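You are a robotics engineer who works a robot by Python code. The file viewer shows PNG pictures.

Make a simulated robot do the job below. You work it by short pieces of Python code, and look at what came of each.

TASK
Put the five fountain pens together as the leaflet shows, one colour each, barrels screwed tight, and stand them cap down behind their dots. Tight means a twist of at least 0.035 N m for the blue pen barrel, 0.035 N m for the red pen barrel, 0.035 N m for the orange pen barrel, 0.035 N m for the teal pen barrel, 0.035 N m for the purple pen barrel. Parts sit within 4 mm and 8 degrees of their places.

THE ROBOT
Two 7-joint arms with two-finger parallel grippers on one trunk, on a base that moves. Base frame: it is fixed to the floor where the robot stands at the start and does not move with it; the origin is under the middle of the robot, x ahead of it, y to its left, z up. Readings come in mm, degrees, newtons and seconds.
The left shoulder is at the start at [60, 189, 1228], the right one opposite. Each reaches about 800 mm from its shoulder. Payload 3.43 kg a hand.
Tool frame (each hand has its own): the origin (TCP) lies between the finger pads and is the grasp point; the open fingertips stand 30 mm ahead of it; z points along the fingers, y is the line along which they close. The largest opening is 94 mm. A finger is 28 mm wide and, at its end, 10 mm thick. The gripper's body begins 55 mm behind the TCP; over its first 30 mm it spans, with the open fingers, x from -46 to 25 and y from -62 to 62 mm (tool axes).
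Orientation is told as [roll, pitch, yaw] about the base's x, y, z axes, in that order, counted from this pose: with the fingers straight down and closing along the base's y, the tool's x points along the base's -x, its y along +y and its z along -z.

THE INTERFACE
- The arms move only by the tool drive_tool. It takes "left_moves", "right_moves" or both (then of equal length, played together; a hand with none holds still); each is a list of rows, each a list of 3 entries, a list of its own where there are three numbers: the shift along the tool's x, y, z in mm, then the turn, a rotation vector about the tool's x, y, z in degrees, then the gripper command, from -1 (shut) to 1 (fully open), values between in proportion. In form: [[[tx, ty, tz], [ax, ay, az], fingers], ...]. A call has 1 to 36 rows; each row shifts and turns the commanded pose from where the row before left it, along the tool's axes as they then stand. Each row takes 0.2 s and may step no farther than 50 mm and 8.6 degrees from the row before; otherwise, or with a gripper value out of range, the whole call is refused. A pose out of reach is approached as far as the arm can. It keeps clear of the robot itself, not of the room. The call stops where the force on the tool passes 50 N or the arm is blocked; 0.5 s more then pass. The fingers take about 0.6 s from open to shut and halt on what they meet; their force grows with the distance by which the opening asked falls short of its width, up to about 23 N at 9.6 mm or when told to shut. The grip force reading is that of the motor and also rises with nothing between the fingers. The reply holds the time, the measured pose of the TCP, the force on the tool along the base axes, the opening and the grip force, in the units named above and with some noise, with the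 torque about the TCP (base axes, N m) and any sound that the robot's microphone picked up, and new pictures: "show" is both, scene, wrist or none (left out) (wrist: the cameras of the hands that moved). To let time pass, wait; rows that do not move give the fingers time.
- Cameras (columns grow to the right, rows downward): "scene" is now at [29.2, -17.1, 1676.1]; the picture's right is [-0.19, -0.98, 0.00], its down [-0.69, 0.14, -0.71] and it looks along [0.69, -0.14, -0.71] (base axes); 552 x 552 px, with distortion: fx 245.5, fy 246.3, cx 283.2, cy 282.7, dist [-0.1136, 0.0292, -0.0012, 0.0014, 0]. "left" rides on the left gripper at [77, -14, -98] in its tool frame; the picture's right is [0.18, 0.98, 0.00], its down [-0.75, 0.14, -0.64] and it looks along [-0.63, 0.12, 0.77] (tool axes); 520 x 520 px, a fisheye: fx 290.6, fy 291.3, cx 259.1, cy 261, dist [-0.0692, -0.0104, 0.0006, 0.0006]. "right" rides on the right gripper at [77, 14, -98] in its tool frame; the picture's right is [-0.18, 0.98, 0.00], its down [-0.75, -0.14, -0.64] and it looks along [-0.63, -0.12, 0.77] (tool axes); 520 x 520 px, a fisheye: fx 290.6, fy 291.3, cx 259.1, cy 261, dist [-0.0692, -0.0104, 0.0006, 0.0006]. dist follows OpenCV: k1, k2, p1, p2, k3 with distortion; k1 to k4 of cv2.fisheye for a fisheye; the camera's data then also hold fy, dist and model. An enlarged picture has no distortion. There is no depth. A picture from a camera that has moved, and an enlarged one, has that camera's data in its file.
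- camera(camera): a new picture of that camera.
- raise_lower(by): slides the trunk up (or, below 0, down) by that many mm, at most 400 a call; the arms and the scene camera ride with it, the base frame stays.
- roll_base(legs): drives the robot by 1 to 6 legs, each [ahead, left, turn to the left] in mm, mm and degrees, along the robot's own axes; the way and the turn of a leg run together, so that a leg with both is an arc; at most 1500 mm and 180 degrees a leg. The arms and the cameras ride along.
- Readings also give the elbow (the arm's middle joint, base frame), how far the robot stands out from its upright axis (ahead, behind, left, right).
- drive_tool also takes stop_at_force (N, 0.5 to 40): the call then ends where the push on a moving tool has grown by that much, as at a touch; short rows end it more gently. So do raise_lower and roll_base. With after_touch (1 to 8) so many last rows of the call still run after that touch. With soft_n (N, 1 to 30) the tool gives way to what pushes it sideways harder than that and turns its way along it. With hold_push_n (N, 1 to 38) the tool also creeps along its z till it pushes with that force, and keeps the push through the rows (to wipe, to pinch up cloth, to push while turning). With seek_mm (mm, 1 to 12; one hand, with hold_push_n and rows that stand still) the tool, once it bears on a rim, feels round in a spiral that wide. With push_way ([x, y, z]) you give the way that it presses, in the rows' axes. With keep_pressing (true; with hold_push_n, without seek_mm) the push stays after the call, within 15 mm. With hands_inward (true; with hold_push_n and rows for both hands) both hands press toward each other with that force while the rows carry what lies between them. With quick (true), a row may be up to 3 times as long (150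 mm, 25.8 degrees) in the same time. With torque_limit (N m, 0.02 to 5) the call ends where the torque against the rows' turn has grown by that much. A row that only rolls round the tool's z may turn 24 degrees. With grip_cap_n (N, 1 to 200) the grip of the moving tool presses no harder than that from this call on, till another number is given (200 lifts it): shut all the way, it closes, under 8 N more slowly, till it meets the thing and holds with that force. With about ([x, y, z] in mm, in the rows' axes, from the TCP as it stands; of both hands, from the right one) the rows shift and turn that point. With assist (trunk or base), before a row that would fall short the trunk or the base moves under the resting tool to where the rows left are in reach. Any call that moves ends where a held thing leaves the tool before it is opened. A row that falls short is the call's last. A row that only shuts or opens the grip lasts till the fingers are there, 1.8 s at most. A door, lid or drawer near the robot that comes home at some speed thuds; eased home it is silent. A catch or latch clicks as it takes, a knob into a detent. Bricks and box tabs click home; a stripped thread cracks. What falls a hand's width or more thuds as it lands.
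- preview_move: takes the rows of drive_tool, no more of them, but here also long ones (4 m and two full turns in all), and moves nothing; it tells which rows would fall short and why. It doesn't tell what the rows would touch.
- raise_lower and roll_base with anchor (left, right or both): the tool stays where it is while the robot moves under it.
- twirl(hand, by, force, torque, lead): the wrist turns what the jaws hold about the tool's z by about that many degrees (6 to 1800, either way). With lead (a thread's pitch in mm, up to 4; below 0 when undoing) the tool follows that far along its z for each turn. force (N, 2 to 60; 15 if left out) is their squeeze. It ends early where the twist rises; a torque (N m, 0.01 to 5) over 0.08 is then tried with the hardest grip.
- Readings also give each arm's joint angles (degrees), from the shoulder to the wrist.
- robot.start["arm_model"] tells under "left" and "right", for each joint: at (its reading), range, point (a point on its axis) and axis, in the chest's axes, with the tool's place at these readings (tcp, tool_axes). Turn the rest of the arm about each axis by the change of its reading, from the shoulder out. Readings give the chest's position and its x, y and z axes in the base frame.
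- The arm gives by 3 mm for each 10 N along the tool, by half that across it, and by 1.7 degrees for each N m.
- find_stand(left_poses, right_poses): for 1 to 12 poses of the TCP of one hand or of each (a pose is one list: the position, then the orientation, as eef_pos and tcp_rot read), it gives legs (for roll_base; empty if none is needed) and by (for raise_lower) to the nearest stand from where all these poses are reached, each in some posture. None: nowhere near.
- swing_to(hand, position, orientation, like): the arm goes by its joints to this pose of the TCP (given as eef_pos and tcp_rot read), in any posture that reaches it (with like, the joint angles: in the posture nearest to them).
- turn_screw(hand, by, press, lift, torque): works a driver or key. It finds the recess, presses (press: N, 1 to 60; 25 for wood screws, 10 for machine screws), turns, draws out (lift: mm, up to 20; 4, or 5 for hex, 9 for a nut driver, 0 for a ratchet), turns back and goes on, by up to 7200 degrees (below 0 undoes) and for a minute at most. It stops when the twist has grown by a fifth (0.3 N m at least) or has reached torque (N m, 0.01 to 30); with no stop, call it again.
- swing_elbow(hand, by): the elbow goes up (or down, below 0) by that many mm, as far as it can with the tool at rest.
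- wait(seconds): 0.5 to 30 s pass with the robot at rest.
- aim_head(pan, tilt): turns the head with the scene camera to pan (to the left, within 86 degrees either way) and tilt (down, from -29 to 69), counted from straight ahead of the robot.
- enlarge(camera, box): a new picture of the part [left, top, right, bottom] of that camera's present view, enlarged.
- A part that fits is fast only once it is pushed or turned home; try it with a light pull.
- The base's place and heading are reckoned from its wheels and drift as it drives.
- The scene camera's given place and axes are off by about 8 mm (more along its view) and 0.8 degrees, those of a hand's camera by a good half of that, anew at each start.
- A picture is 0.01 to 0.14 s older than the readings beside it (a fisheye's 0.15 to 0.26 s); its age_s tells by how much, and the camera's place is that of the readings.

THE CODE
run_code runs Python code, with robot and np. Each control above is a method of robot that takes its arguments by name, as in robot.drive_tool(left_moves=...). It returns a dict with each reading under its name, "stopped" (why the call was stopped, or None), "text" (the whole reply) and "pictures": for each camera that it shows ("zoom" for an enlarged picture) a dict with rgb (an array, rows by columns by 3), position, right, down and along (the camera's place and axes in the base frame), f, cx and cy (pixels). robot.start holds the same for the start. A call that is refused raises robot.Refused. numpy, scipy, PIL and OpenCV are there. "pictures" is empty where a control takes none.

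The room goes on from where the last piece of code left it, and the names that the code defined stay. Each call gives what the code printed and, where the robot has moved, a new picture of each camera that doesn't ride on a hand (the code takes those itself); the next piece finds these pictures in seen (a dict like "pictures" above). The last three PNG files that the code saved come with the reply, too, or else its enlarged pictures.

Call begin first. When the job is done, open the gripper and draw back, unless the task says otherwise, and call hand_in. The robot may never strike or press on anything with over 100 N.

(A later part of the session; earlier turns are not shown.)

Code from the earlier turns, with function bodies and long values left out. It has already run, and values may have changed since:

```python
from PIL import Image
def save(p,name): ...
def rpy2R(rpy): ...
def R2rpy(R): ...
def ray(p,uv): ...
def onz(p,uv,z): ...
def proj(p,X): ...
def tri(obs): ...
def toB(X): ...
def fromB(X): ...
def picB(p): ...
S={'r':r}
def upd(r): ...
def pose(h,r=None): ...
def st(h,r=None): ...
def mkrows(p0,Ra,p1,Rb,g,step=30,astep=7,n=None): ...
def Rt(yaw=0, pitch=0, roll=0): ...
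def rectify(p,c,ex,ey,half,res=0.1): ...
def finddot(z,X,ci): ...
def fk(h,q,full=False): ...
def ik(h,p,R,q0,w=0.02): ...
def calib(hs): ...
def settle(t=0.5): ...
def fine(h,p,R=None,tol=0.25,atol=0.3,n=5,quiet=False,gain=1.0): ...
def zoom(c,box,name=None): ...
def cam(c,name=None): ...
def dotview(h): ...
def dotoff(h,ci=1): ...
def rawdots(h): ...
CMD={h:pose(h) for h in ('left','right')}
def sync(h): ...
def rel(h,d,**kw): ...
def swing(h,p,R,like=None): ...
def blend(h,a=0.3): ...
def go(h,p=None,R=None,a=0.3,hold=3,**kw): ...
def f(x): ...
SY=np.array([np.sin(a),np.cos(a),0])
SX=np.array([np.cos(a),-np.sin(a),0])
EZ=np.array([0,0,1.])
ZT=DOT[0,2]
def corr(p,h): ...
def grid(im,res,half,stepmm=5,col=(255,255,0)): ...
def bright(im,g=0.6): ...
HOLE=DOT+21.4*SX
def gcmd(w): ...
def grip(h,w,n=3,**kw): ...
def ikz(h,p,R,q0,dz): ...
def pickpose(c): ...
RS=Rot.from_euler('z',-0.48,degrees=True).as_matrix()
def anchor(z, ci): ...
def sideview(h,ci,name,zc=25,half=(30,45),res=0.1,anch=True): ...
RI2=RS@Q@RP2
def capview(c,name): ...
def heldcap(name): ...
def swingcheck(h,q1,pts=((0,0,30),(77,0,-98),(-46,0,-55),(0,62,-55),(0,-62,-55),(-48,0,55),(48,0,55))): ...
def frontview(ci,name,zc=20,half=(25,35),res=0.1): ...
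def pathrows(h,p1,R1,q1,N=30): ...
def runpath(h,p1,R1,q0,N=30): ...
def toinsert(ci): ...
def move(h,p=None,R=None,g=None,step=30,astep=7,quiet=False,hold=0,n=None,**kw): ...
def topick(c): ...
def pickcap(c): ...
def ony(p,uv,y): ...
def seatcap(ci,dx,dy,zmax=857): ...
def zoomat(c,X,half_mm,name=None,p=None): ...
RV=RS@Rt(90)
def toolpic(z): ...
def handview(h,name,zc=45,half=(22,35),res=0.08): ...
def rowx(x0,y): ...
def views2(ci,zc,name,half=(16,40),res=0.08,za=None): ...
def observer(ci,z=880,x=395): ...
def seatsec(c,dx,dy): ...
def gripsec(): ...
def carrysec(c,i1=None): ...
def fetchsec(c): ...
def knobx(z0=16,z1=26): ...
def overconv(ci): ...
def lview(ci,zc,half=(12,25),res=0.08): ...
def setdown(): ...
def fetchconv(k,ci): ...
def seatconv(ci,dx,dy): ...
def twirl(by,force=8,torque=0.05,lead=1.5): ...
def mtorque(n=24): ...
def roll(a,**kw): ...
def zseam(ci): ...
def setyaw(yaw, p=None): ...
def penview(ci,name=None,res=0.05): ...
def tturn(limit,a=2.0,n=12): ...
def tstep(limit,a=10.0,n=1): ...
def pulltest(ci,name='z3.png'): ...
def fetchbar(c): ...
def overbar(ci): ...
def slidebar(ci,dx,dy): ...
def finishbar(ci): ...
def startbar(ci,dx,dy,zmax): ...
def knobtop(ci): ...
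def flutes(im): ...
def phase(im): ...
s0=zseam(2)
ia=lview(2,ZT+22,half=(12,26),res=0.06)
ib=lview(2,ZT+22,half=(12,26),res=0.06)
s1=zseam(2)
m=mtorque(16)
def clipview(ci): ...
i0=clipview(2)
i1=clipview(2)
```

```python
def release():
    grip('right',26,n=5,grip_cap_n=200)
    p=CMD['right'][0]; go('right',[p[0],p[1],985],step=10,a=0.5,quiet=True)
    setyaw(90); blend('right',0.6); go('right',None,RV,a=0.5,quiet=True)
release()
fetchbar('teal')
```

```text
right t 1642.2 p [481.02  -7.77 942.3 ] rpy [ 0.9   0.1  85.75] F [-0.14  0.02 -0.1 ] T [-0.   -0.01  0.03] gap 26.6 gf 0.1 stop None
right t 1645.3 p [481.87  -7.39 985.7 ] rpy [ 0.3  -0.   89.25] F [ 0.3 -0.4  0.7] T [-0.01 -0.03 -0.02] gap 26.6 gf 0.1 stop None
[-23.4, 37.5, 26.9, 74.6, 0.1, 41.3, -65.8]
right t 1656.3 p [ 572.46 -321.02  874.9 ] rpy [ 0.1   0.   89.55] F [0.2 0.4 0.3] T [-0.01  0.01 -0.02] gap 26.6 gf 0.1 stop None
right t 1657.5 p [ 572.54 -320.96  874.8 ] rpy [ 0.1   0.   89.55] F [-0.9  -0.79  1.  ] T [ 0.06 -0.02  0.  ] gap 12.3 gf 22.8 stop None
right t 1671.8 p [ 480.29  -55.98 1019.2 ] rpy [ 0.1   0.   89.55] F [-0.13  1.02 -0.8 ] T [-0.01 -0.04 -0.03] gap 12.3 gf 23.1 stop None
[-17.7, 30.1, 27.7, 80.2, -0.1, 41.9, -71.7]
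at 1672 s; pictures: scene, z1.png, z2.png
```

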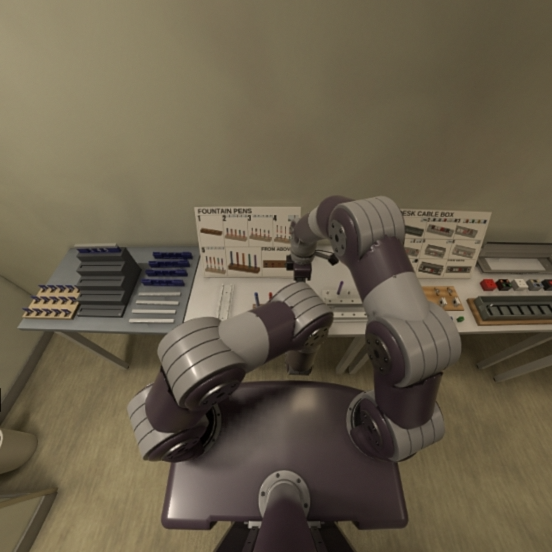

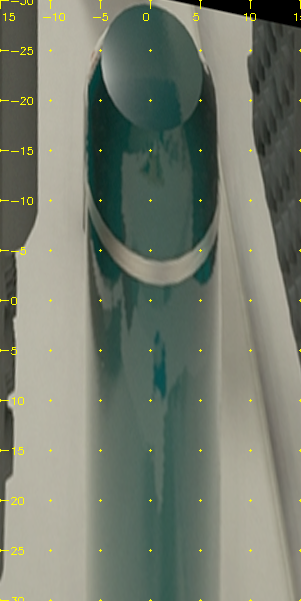

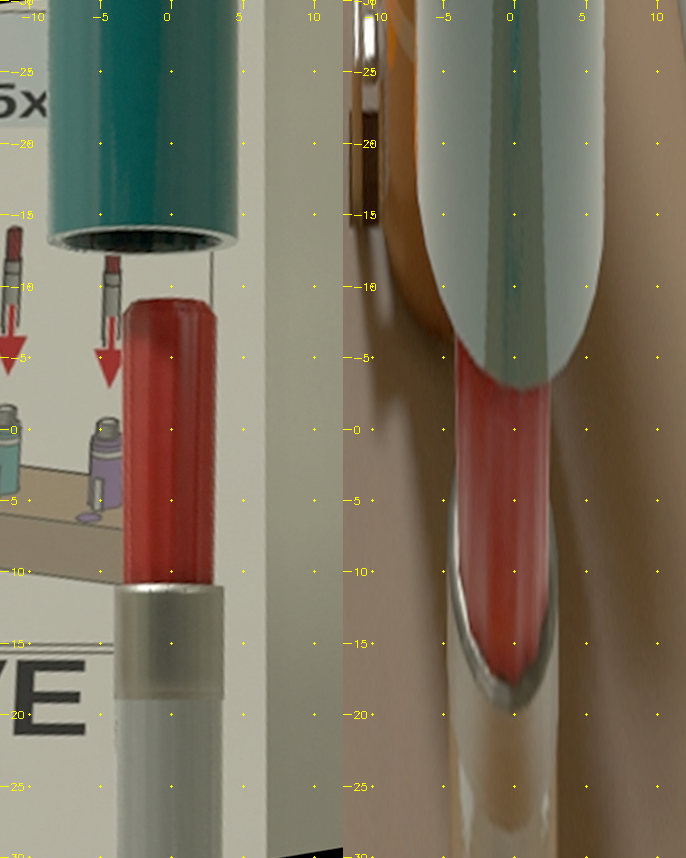

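```python
slidebar(3,-0.8,-1.8)
```

```text
right t 1676.6 p [479.18 -59.18 955.1 ] rpy [ 0.1   0.   89.55] F [-0.32 -0.24 -0.6 ] T [-0.02 -0.01  0.  ] gap 12.3 gf 22.9 stop None
at 1678 s; pictures: scene, z2.png
```

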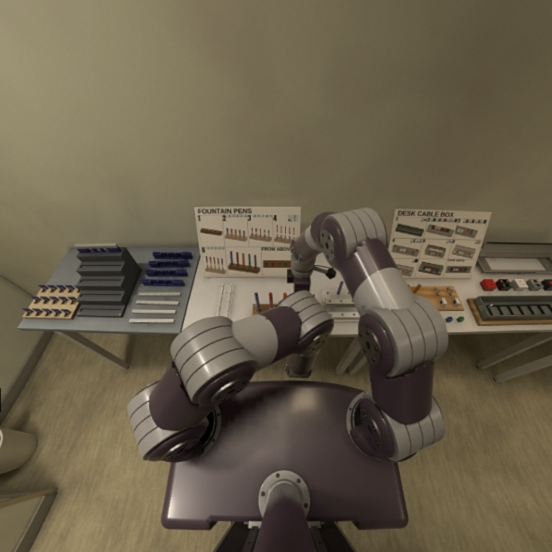

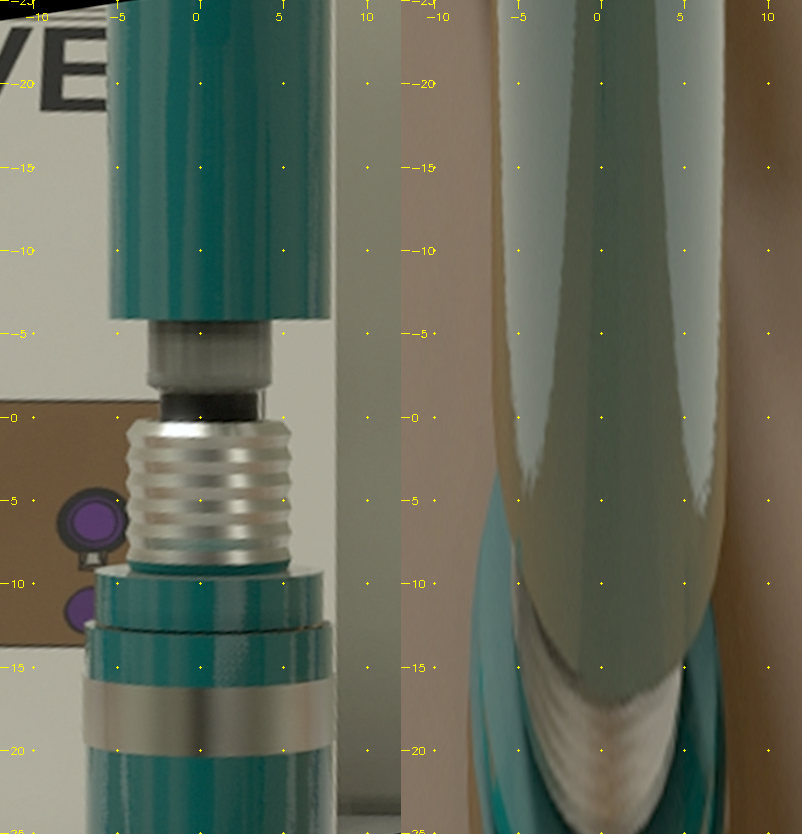

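```python
startbar(3,-0.6,0.7,946.8)
```

```text
right t 1680.7 p [478.28 -59.47 943.6 ] rpy [ 0.2  -0.1  89.55] F [-0.35  0.98 -0.1 ] T [0.09 0.01 0.01] gap 12.3 gf 23.1 stop stopped in row 9 (right hand): the force on the tool changed
right t 1697.0 p [477.68 -59.17 943.3 ] rpy [  0.     0.   -90.35] F [-0.12 -0.34  0.2 ] T [-0.02 -0.    0.02] gap 21.8 gf 0.2 stop None
['fingers rolled: 360.0', 'strokes: 3'] [-17.5, 38.1, 31.6, 77.2, -0.1, 33.0, 108.0]
at 1697 s; pictures: scene, z2.png
```

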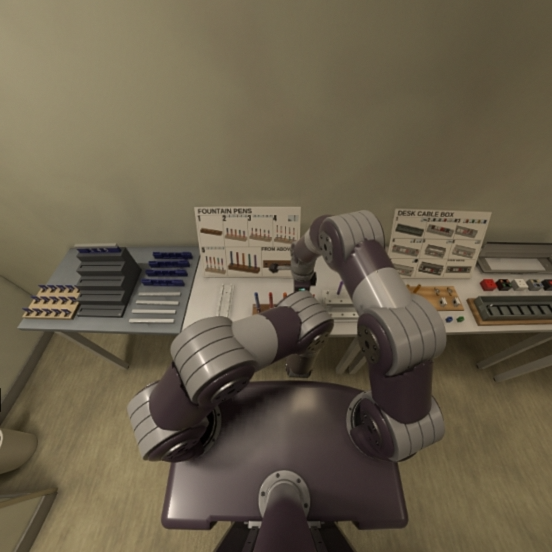

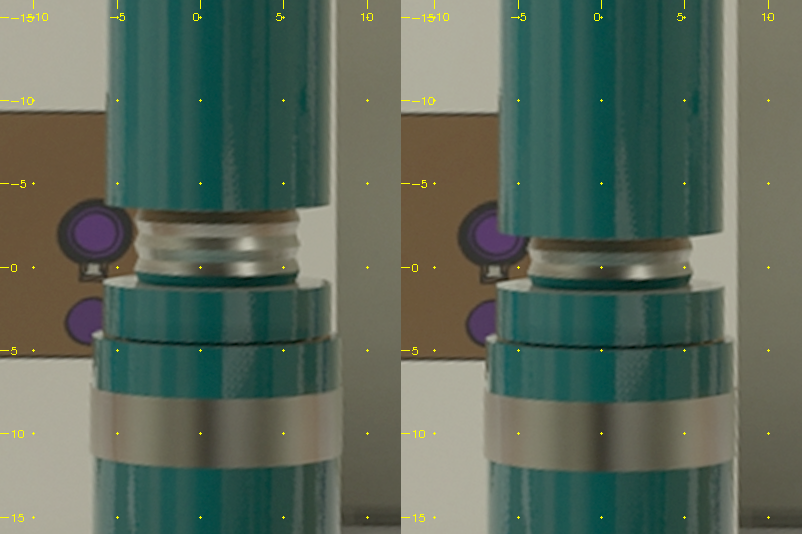

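```python
def proveandcentre(ci):
    P0=np.array([HOLE[ci][0],HOLE[ci][1],941.5])
    setyaw(130,P0); blend('right',0.6); go('right',P0,RS@Rt(130),a=0,quiet=True)
    grip('right',0,n=7,grip_cap_n=20)
    res=[]
    for lim,a,n in ((0.075,5,8),(0.065,8,6),(0.04,-5,10),(0.06,8,8),(0.065,8,6)):
        settle(1.0); r,d=tstep(lim,a,n); res.append(bool(r['stopped']))
    print('stops',res)
    roll(-3.5); roll(-3.5)
    sync('right')
    ia=lview(ci,ZT+30,half=(12,25))
    rel('right',[0,0,3],hold=3,step=1.5,quiet=True); ib=lview(ci,ZT+30,half=(12,25))
    go('right',CMD['right'][0]+[0,0,-5],step=1.5,stop_at_force=2.5,a=0)
    release()
    ic=lview(ci,ZT+30,half=(12,25))
    Image.fromarray(np.hstack([ia,ib,ic])).save('z3.png')
    Image.fromarray(clipview(ci)).save('z1.png'); Image.fromarray(zseam(ci)).save('z2.png')
def finishbar(ci):
    r=twirl(900)
    if not r['stopped']: print('no stop yet'); Image.fromarray(zseam(ci)).save('z2.png'); return False
    grip('right',24,n=3); proveandcentre(ci)
finishbar(3)
```

```text
right t 1748.6 p [477.63 -57.09 941.2 ] rpy [ -0.2    0.1  -86.95] F [-0.02  0.36 -0.2 ] T [-0.02  0.05  0.  ] gap 21.6 gf 0.1 stop the twist at the wrist rose to the torque asked for
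['fingers rolled: 753.0', 'strokes: 6', 'stopped: the twist at the wrist rose to the torque asked for'] [-17.7, 39.1, 30.9, 76.9, 0.2, 33.2, 104.5]
right t 1749.4 p [477.65 -56.95 941.3 ] rpy [ -0.3    0.2  -86.95] F [-0.4  0.2  0.4] T [-0.01  0.    0.05] gap 23.8 gf 0.0 stop None
right t 1753.1 p [479.6  -58.24 941.5 ] rpy [ -0.1    0.3  129.25] F [-0.22 -0.54  0.2 ] T [-0.02  0.05  0.01] gap 23.8 gf 0.2 stop None
[-17.6, 39.1, 30.8, 76.9, -0.4, 32.8, -111.3]
right t 1756.0 p [478.75 -57.25 942.4 ] rpy [  0.1    0.2  129.35] F [ 0.44 -0.42  0.8 ] T [-0.07 -0.01  0.03] gap 12.3 gf 17.0 stop None
limit 0.075 step 5 x 8 turned 9.8 gf 16.7 | stopped in row 4 (right hand): the torque grew by the amount asked; th []
limit 0.065 step 8 x 6 turned 8.0 gf 16.6 | stopped in row 3 (right hand): the torque grew by the amount asked; th []
limit 0.04 step -5 x 10 turned -21.9 gf 16.5 | stopped in row 6 (right hand): the torque grew by the amount asked; th []
limit 0.06 step 8 x 8 turned 23.9 gf 17.2 | stopped in row 5 (right hand): the torque grew by the amount asked; th []
limit 0.065 step 8 x 6 turned 9.2 gf 16.2 | stopped in row 3 (right hand): the torque grew by the amount asked; th []
stops [True, True, True, True, True]
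right t 1770.4 p [479.52 -59.3  942.5 ] rpy [  0.5   -0.2  107.15] F [ 0.72  0.04 -0.1 ] T [ 0.   -0.02  0.  ] gap 12.3 gf 17.2 stop stopped in row 5 (right hand): the force on the tool changed
right t 1771.8 p [479.52 -58.8  942.6 ] rpy [  0.5   -0.3  107.15] F [0.38 0.16 0.1 ] T [ 0.02  0.01 -0.02] gap 26.4 gf 0.1 stop None
right t 1775.4 p [481.   -58.45 984.5 ] rpy [ 0.1   0.1  89.45] F [ 0.06  0.42 -0.1 ] T [-0.01  0.02  0.01] gap 26.4 gf 0.0 stop None
[-17.5, 34.0, 29.0, 79.2, -0.2, 37.7, -71.7]
at 1776 s; pictures: scene, z3.png, z1.png, z2.png
```

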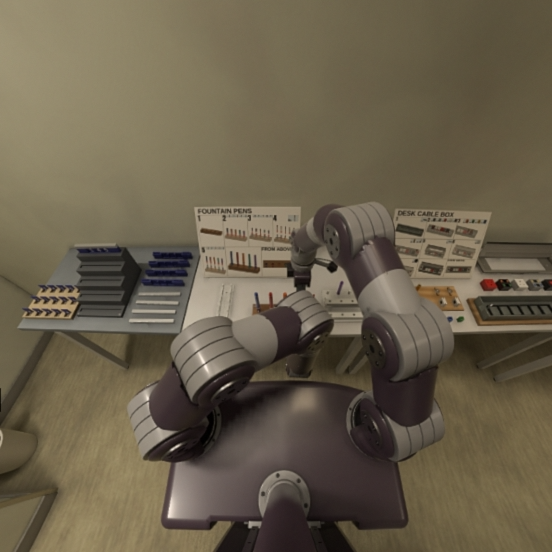

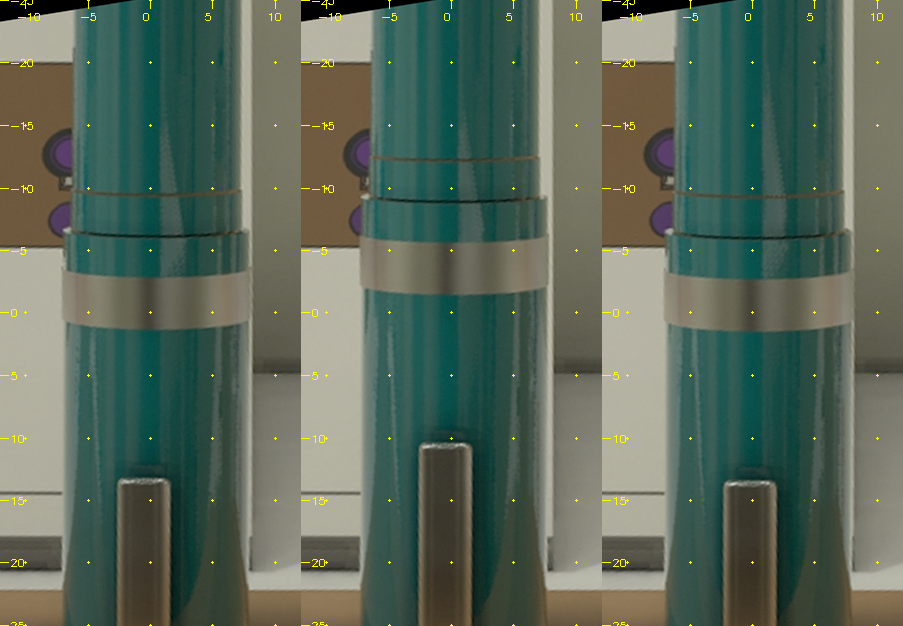

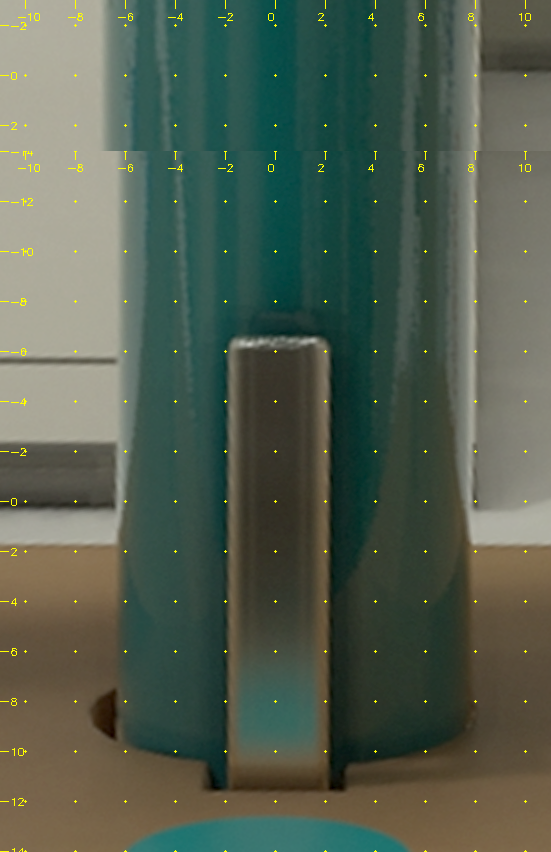

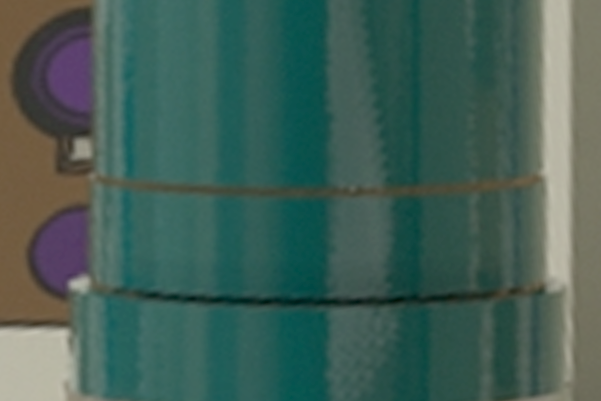

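```python
fetchbar('purple')
```

```text
right t 1785.4 p [ 575.44 -230.18  874.4 ] rpy [-0.1   0.4  89.45] F [0.01 1.   0.  ] T [ 0.02  0.01 -0.01] gap 26.4 gf 0.0 stop None
right t 1786.6 p [ 575.16 -230.13  874.2 ] rpy [ 0.1   0.3  89.45] F [-0.7  0.6  0.8] T [-0.03  0.06  0.02] gap 12.4 gf 23.1 stop None
right t 1800.1 p [ 478.95 -107.9  1018.6 ] rpy [-0.3   0.   89.55] F [ 0.24  0.68 -0.3 ] T [0.   0.   0.03] gap 12.4 gf 23.2 stop None
[-11.2, 27.3, 29.0, 83.8, -0.2, 39.5, -78.2]
at 1800 s; pictures: scene, z1.png, z2.png
```

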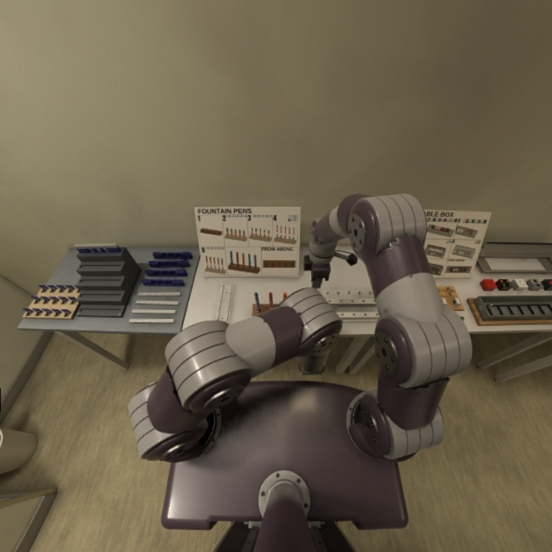

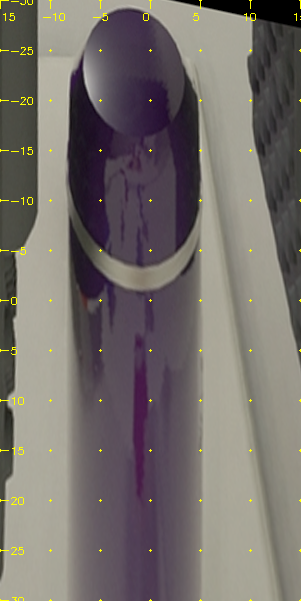

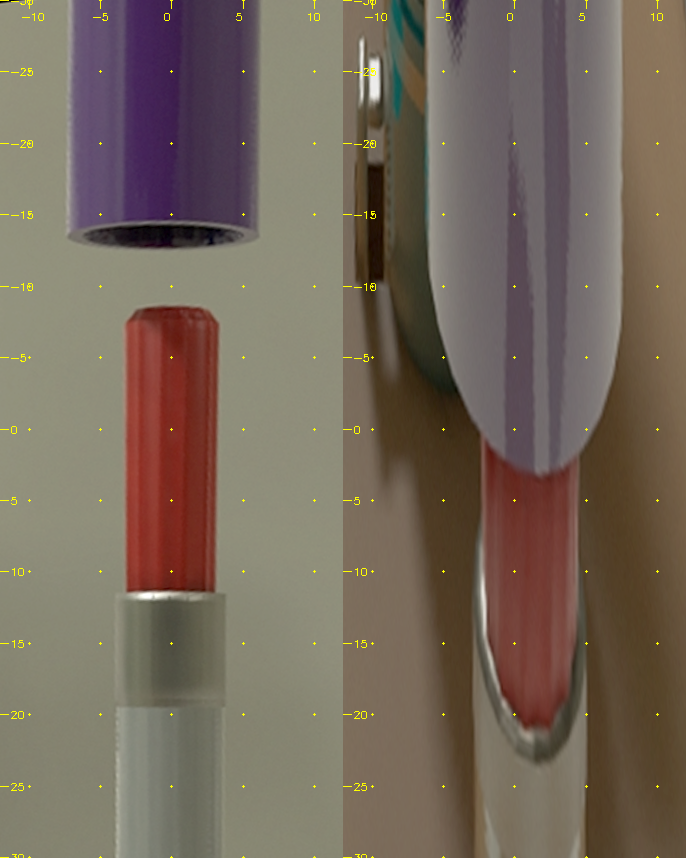

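```python
slidebar(4,0.2,-0.6)
```

```text
right t 1804.8 p [ 479.08 -108.42  954.4 ] rpy [-0.3   0.   89.55] F [-0.08 -0.56 -0.3 ] T [-0.02 -0.    0.01] gap 12.4 gf 23.3 stop None
at 1806 s; pictures: scene, z2.png
```

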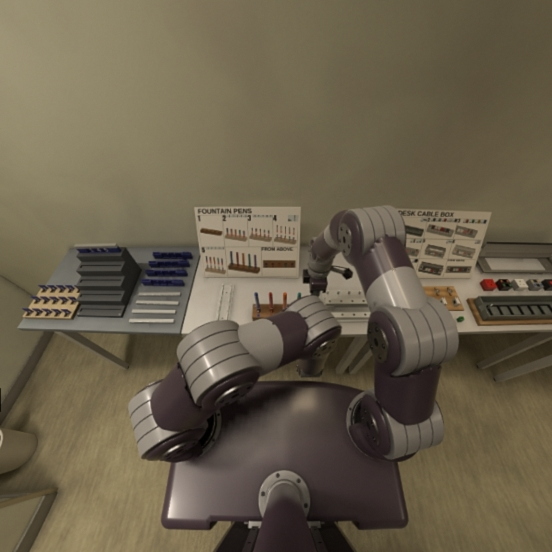

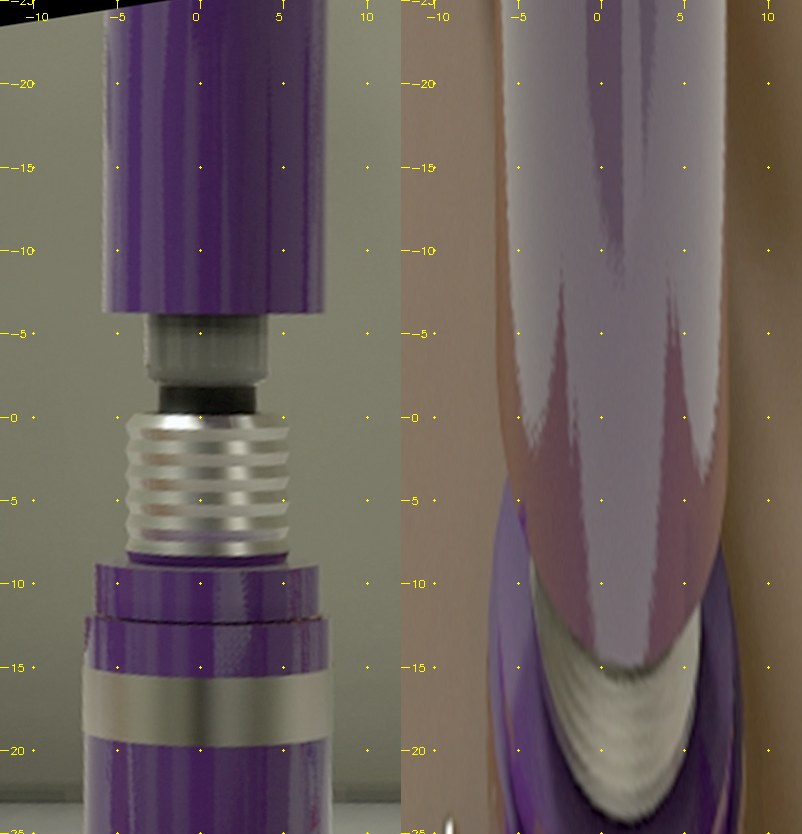

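```python
startbar(4,0.1,0.4,946.3)
```

```text
right t 1808.8 p [ 479.37 -106.96  944.2 ] rpy [-0.3   0.   89.55] F [ 0.08  0.06 -0.3 ] T [0.   0.01 0.01] gap 12.4 gf 22.9 stop stopped in row 8 (right hand): the force on the tool changed
right t 1824.9 p [ 479.25 -106.8   942.8 ] rpy [  0.1   -0.2  -90.35] F [-0.06  0.58  0.  ] T [-0.01  0.05 -0.01] gap 21.5 gf 0.0 stop None
['fingers rolled: 360.0', 'strokes: 3'] [-11.3, 36.4, 32.5, 79.8, -0.3, 31.1, 101.8]
at 1825 s; pictures: scene, z2.png
```

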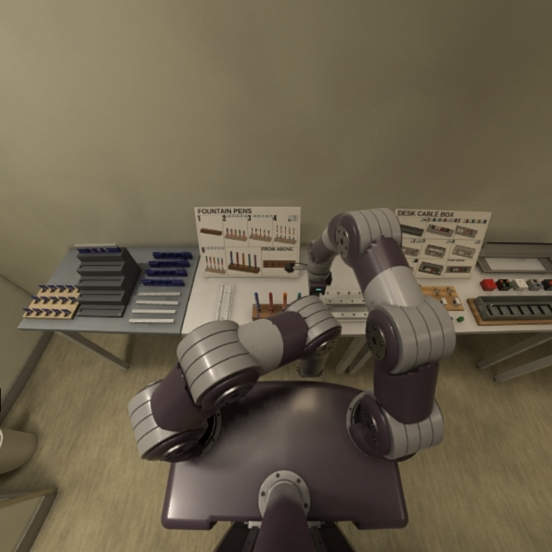

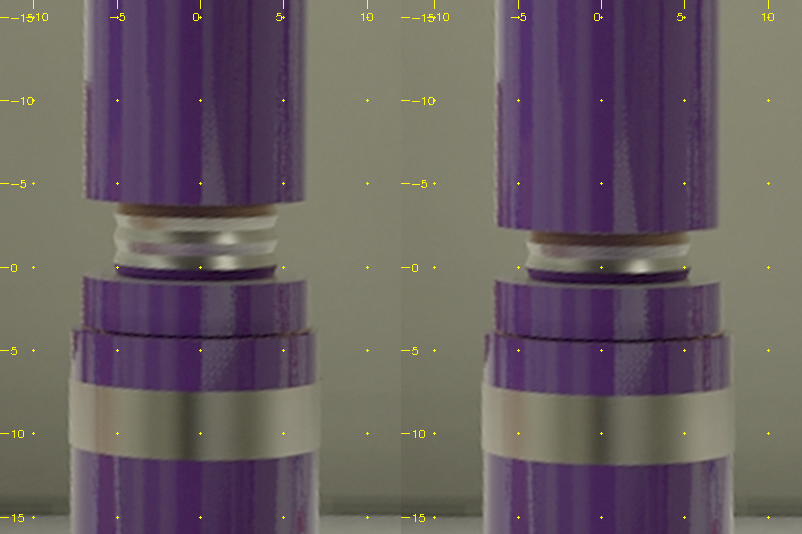

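```python
finishbar(4)
```

```text
right t 1874.8 p [ 478.46 -108.25  941.7 ] rpy [ -0.4   -0.4  -84.35] F [ 0.2 -0.6  0.3] T [-0.01  0.    0.01] gap 21.5 gf 0.0 stop the twist at the wrist rose to the torque asked for
['fingers rolled: 763.0', 'strokes: 6', 'stopped: the twist at the wrist rose to the torque asked for'] [-11.4, 37.0, 32.2, 79.3, -0.8, 31.8, 96.4]
right t 1875.7 p [ 478.34 -108.59  941.7 ] rpy [ -0.5   -0.2  -84.25] F [-0.52  0.36 -0.6 ] T [ 0.    0.   -0.01] gap 23.8 gf 0.1 stop None
right t 1879.3 p [ 479.29 -107.02  940.2 ] rpy [ -0.2    0.   129.55] F [ 0.08 -0.44  0.  ] T [-0.01  0.    0.  ] gap 23.8 gf 0.0 stop None
[-11.3, 37.2, 31.7, 80.1, 0.1, 30.7, -118.4]
right t 1882.2 p [ 480.64 -108.01  941.9 ] rpy [  0.2    0.1  129.75] F [ 0.32 -0.26 -0.3 ] T [-0.04 -0.02  0.01] gap 12.3 gf 17.3 stop None
limit 0.075 step 5 x 8 turned 8.6 gf 17.0 | stopped in row 4 (right hand): the torque grew by the amount asked; th []
limit 0.065 step 8 x 6 turned 8.0 gf 17.5 | stopped in row 3 (right hand): the torque grew by the amount asked; th []
limit 0.04 step -5 x 10 turned -21.4 gf 17.0 | stopped in row 6 (right hand): the torque grew by the amount asked; th []
limit 0.06 step 8 x 8 turned 23.5 gf 16.8 | stopped in row 5 (right hand): the torque grew by the amount asked; th []
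limit 0.065 step 8 x 6 turned 8.5 gf 18.0 | stopped in row 3 (right hand): the torque grew by the amount asked; th []
stops [True, True, True, True, True]
right t 1896.4 p [ 479.92 -105.68  942.7 ] rpy [  0.6    0.6  109.35] F [-0.21 -0.9   2.  ] T [-0.04  0.06  0.01] gap 12.3 gf 17.1 stop stopped in row 4 (right hand): the force on the tool changed
right t 1897.5 p [ 478.47 -106.25  941.9 ] rpy [  0.     0.6  109.35] F [0.28 0.46 0.1 ] T [0.   0.01 0.02] gap 26.5 gf 0.0 stop None
right t 1900.7 p [ 479.97 -106.26  985.8 ] rpy [ 0.2   0.   89.45] F [0.56 0.42 0.  ] T [0.02 0.01 0.03] gap 26.5 gf 0.1 stop None
[-11.3, 31.8, 29.8, 82.4, 0.0, 36.0, -78.2]
at 1902 s; pictures: scene, z3.png, z1.png, z2.png
```

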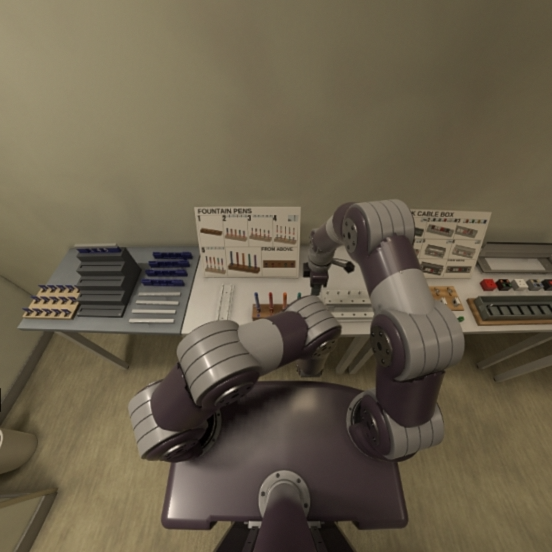

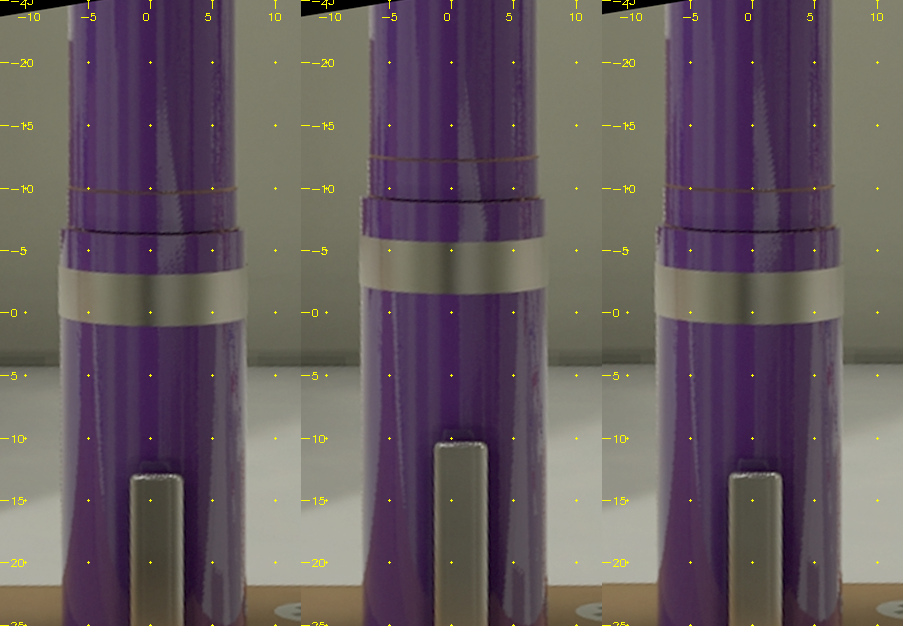

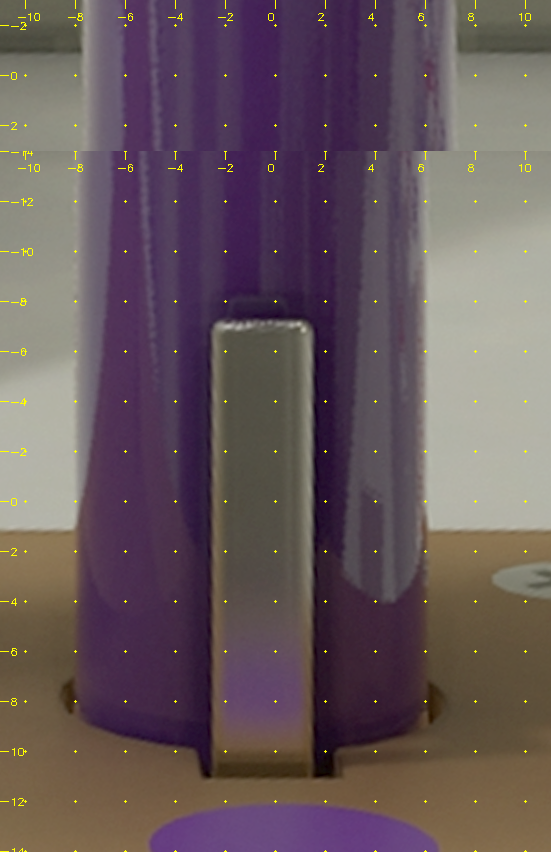

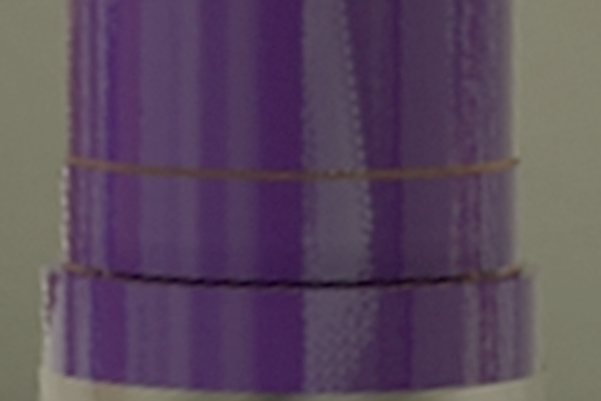

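```python
def revisit(ci):
    observer(ci,z=885)
    H=HOLE[ci]; go('right',[H[0],H[1],985],RV,a=0.4,quiet=True)
    r=go('right',[H[0],H[1],941.5],RV,step=5,stop_at_force=3,a=0.2); assert not r['stopped']
    proveandcentre(ci)
revisit(1)
```

```text
right t 1908.4 p [481.9   40.93 940.6 ] rpy [ 0.    0.   89.55] F [ 0.73  1.04 -0.6 ] T [-0.01  0.01  0.02] gap 26.5 gf 0.1 stop None
right t 1910.4 p [481.44  41.71 941.7 ] rpy [  0.2   -0.1  129.65] F [-1.02 -0.13  0.2 ] T [ 0.03 -0.02 -0.04] gap 26.5 gf 0.1 stop None
[-28.9, 47.6, 24.9, 67.3, -0.1, 40.3, -100.6]
right t 1913.5 p [480.59  43.7  940.9 ] rpy [  0.2    0.2  129.25] F [ 0.48 -0.64  0.1 ] T [-0.06 -0.05  0.01] gap 12.7 gf 19.4 stop None
limit 0.075 step 5 x 8 turned 40.0 gf 18.5 | no stop []
limit 0.065 step 8 x 6 turned 9.1 gf 19.2 | stopped in row 3 (right hand): the torque grew by the amount asked; th []
limit 0.04 step -5 x 10 turned -21.5 gf 18.2 | stopped in row 6 (right hand): the torque grew by the amount asked; th []
limit 0.06 step 8 x 8 turned 25.1 gf 18.7 | stopped in row 5 (right hand): the torque grew by the amount asked; th []
limit 0.065 step 8 x 6 turned 7.9 gf 18.8 | stopped in row 3 (right hand): the torque grew by the amount asked; th []
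stops [False, True, True, True, True]
right t 1930.8 p [479.67  42.76 940.  ] rpy [ 0.3   0.2  75.75] F [-0.22 -0.04  0.6 ] T [ 0.   -0.04  0.  ] gap 12.2 gf 19.2 stop stopped in row 6 (right hand): the force on the tool changed
right t 1932.2 p [479.63  42.98 940.1 ] rpy [ 0.3   0.2  75.75] F [-0.02  0.36  0.9 ] T [ 0.01 -0.02  0.01] gap 26.4 gf 0.1 stop None
right t 1935.4 p [480.28  44.96 984.5 ] rpy [ 0.    0.4  89.55] F [-0.66 -0.12 -0.1 ] T [0.   0.01 0.  ] gap 26.4 gf 0.0 stop None
[-29.2, 42.1, 23.8, 69.8, -0.4, 44.2, -59.9]
at 1936 s; pictures: scene, z3.png, z1.png, z2.png
```

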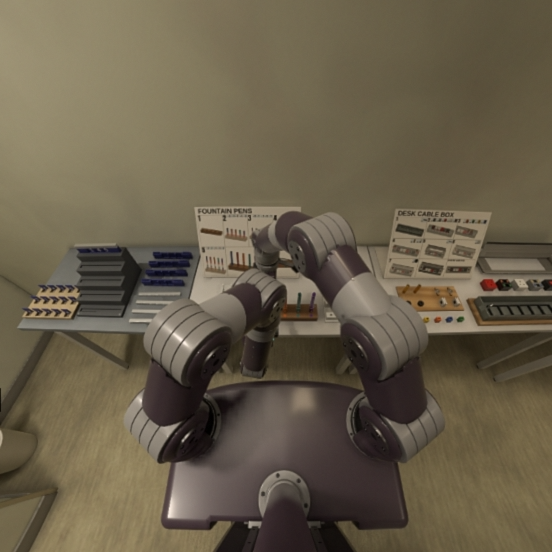

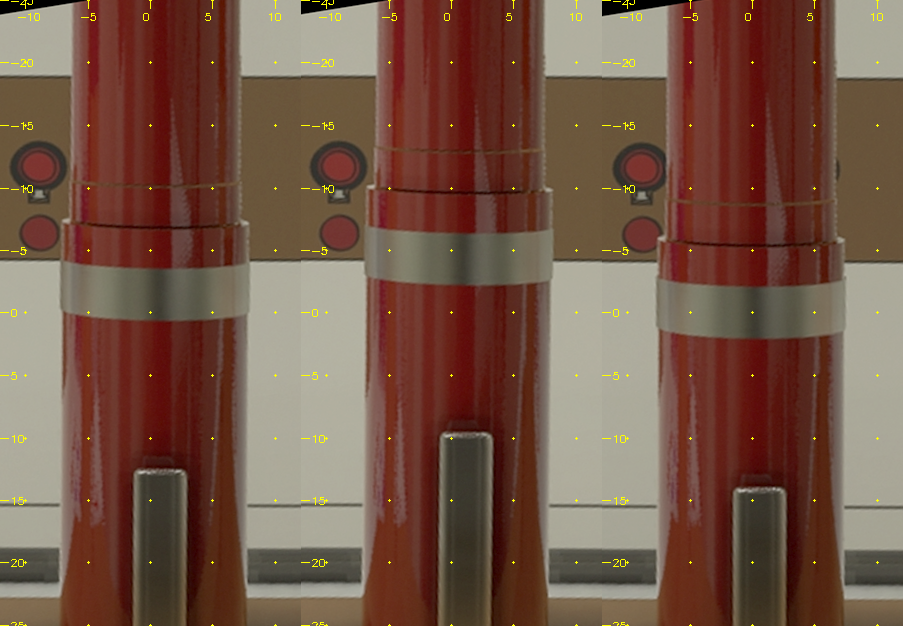

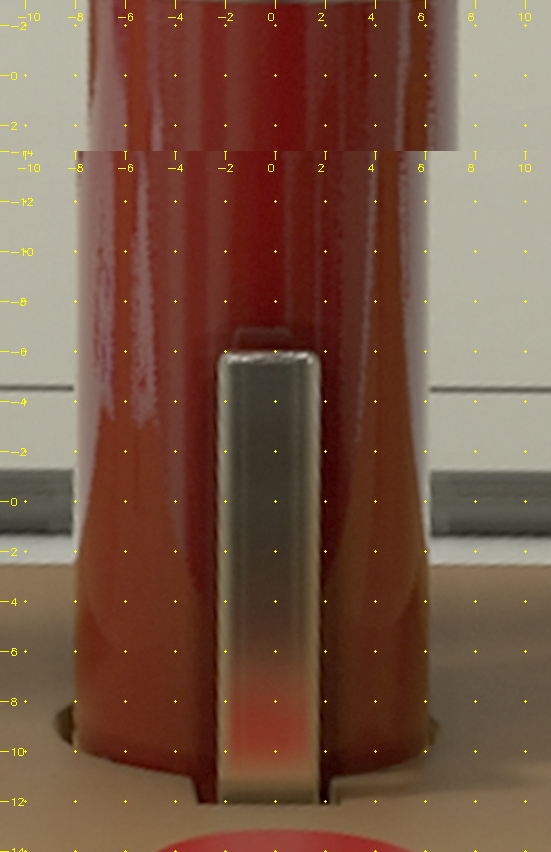

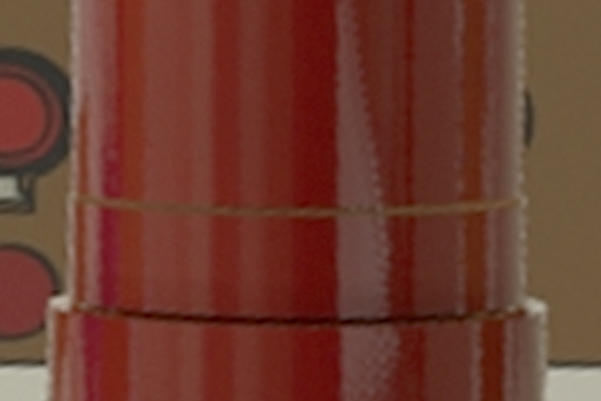

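```python
revisit(0)
```

```text
right t 1941.1 p [481.99  93.53 941.7 ] rpy [ 0.   -0.2  89.45] F [ 0.56 -0.08 -0.4 ] T [ 0.01 -0.03  0.01] gap 26.4 gf 0.1 stop None
right t 1943.0 p [478.3   91.29 941.7 ] rpy [  0.1   -0.1  129.55] F [-0.25  1.18  0.7 ] T [ 0.01 -0.   -0.02] gap 26.4 gf 0.1 stop None
[-33.8, 52.8, 21.5, 60.8, 0.1, 44.8, -95.8]
right t 1945.9 p [481.49  93.53 942.2 ] rpy [  0.1    0.2  129.55] F [ 0.67 -1.24  0.7 ] T [-0.07 -0.    0.03] gap 12.7 gf 16.1 stop None
limit 0.075 step 5 x 8 turned 9.3 gf 16.5 | stopped in row 4 (right hand): the torque grew by the amount asked; th []
limit 0.065 step 8 x 6 turned 8.4 gf 17.0 | stopped in row 3 (right hand): the torque grew by the amount asked; th []
limit 0.04 step -5 x 10 turned -21.1 gf 16.8 | stopped in row 6 (right hand): the torque grew by the amount asked; th []
limit 0.06 step 8 x 8 turned 24.2 gf 16.4 | stopped in row 5 (right hand): the torque grew by the amount asked; th []
limit 0.065 step 8 x 6 turned 10.1 gf 16.9 | stopped in row 3 (right hand): the torque grew by the amount asked; th []
stops [True, True, True, True, True]
right t 1960.6 p [482.14  92.65 941.3 ] rpy [  0.7    0.   105.45] F [ 0.98 -0.15  0.1 ] T [0.02 0.05 0.02] gap 12.8 gf 16.5 stop stopped in row 5 (right hand): the force on the tool changed
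right t 1962.1 p [482.06  92.59 941.4 ] rpy [  0.7   -0.1  105.45] F [ 0.02 -0.36  0.1 ] T [-0.01  0.01 -0.01] gap 26.9 gf 0.0 stop None
right t 1965.3 p [482.22  92.21 984.9 ] rpy [-0.2  -0.1  89.45] F [-0.32  0.26  0.7 ] T [ 0.03 -0.   -0.01] gap 26.9 gf 0.1 stop None
[-33.7, 48.0, 20.3, 62.8, -0.1, 48.7, -55.6]
at 1966 s; pictures: scene, z3.png, z1.png, z2.png
```

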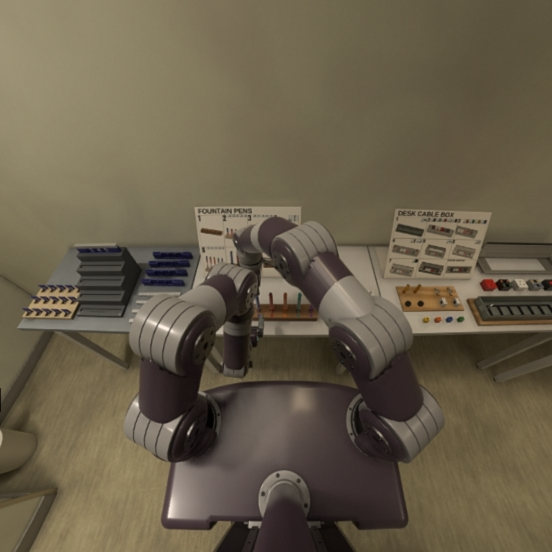

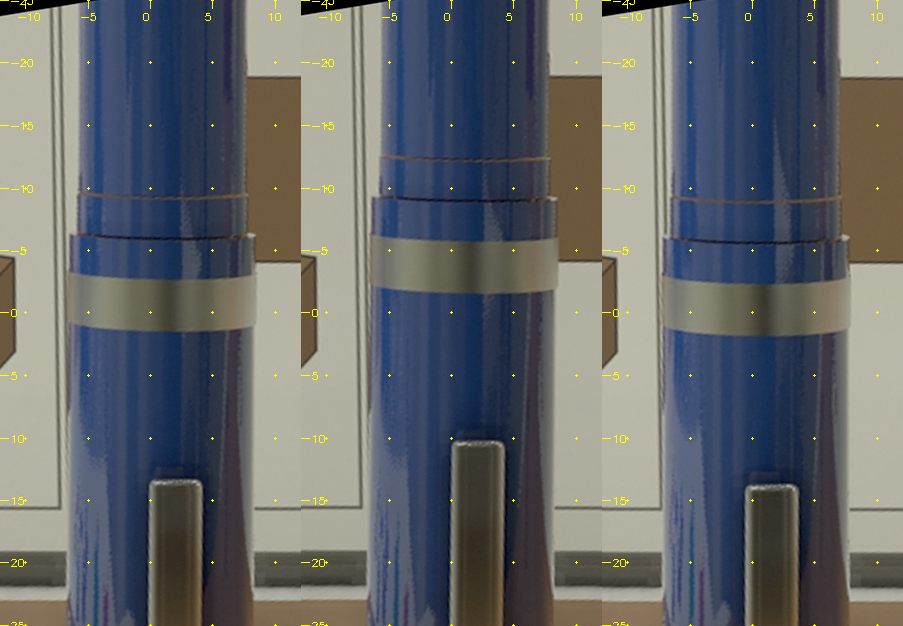

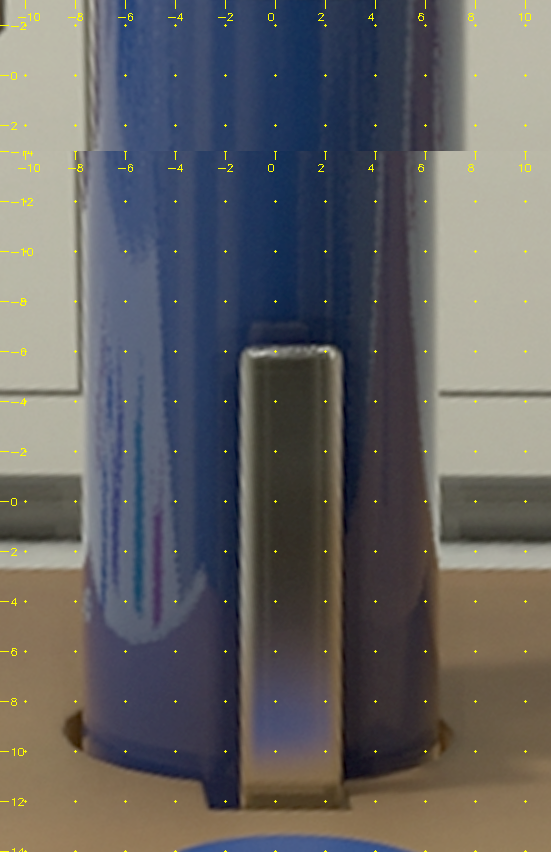

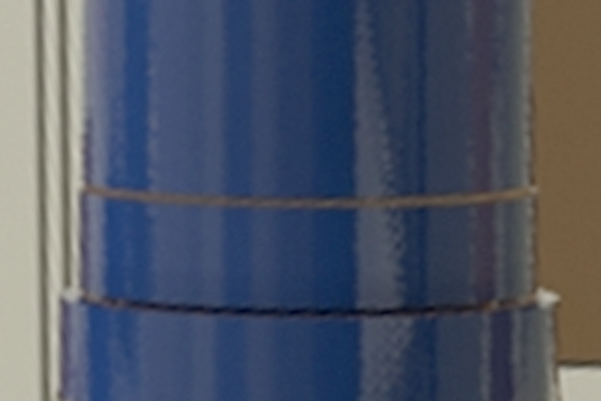

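```python
go('right',[481,92,1000],RV,quiet=True)
go('right',[470,-230,1000],RV,quiet=True)
grip('right',94)
go('right',[500,-240,975],Rt(90,-25))
go('left',[385,6,905],RI2)
c=HOLE[2]+[0,0,62]
z=zoomat('left',c,125); 
pl=cam('left','l.png')
ims=[]
for ci in range(5):
    observer(ci,z=895,x=385)
    c=HOLE[ci]+[0,0,62]; z=zoomat('left',c,70); im,G=rectify(z,c,-SY,-EZ,(13,70),0.14); ims.append(grid(bright(im,0.75),0.14,(13,70),10))
Image.fromarray(np.hstack(ims)).save('z1.png')
cam('right','r.png');
```

```text
right t 1971.3 p [ 469.71 -232.13 1001.6 ] rpy [ 0.4  -0.1  89.65] F [-0.82 -0.24  0.2 ] T [0.   0.01 0.02] gap 94.0 gf 0.0 stop None
right t 1973.8 p [ 500.26 -240.6   975.9 ] rpy [ -0.1  -25.    90.15] F [-0.12 -0.34 -0.3 ] T [-0.   -0.03  0.02] gap 94.0 gf 0.1 stop None
left t 1975.4 p [384.6    5.27 903.  ] rpy [  0.1  -60.3   -0.65] F [0.43 0.94 0.6 ] T [0. 0. 0.] gap 94.0 gf 0.1 stop None
at 1982 s; pictures: scene, l.png, z1.png, r.png
```

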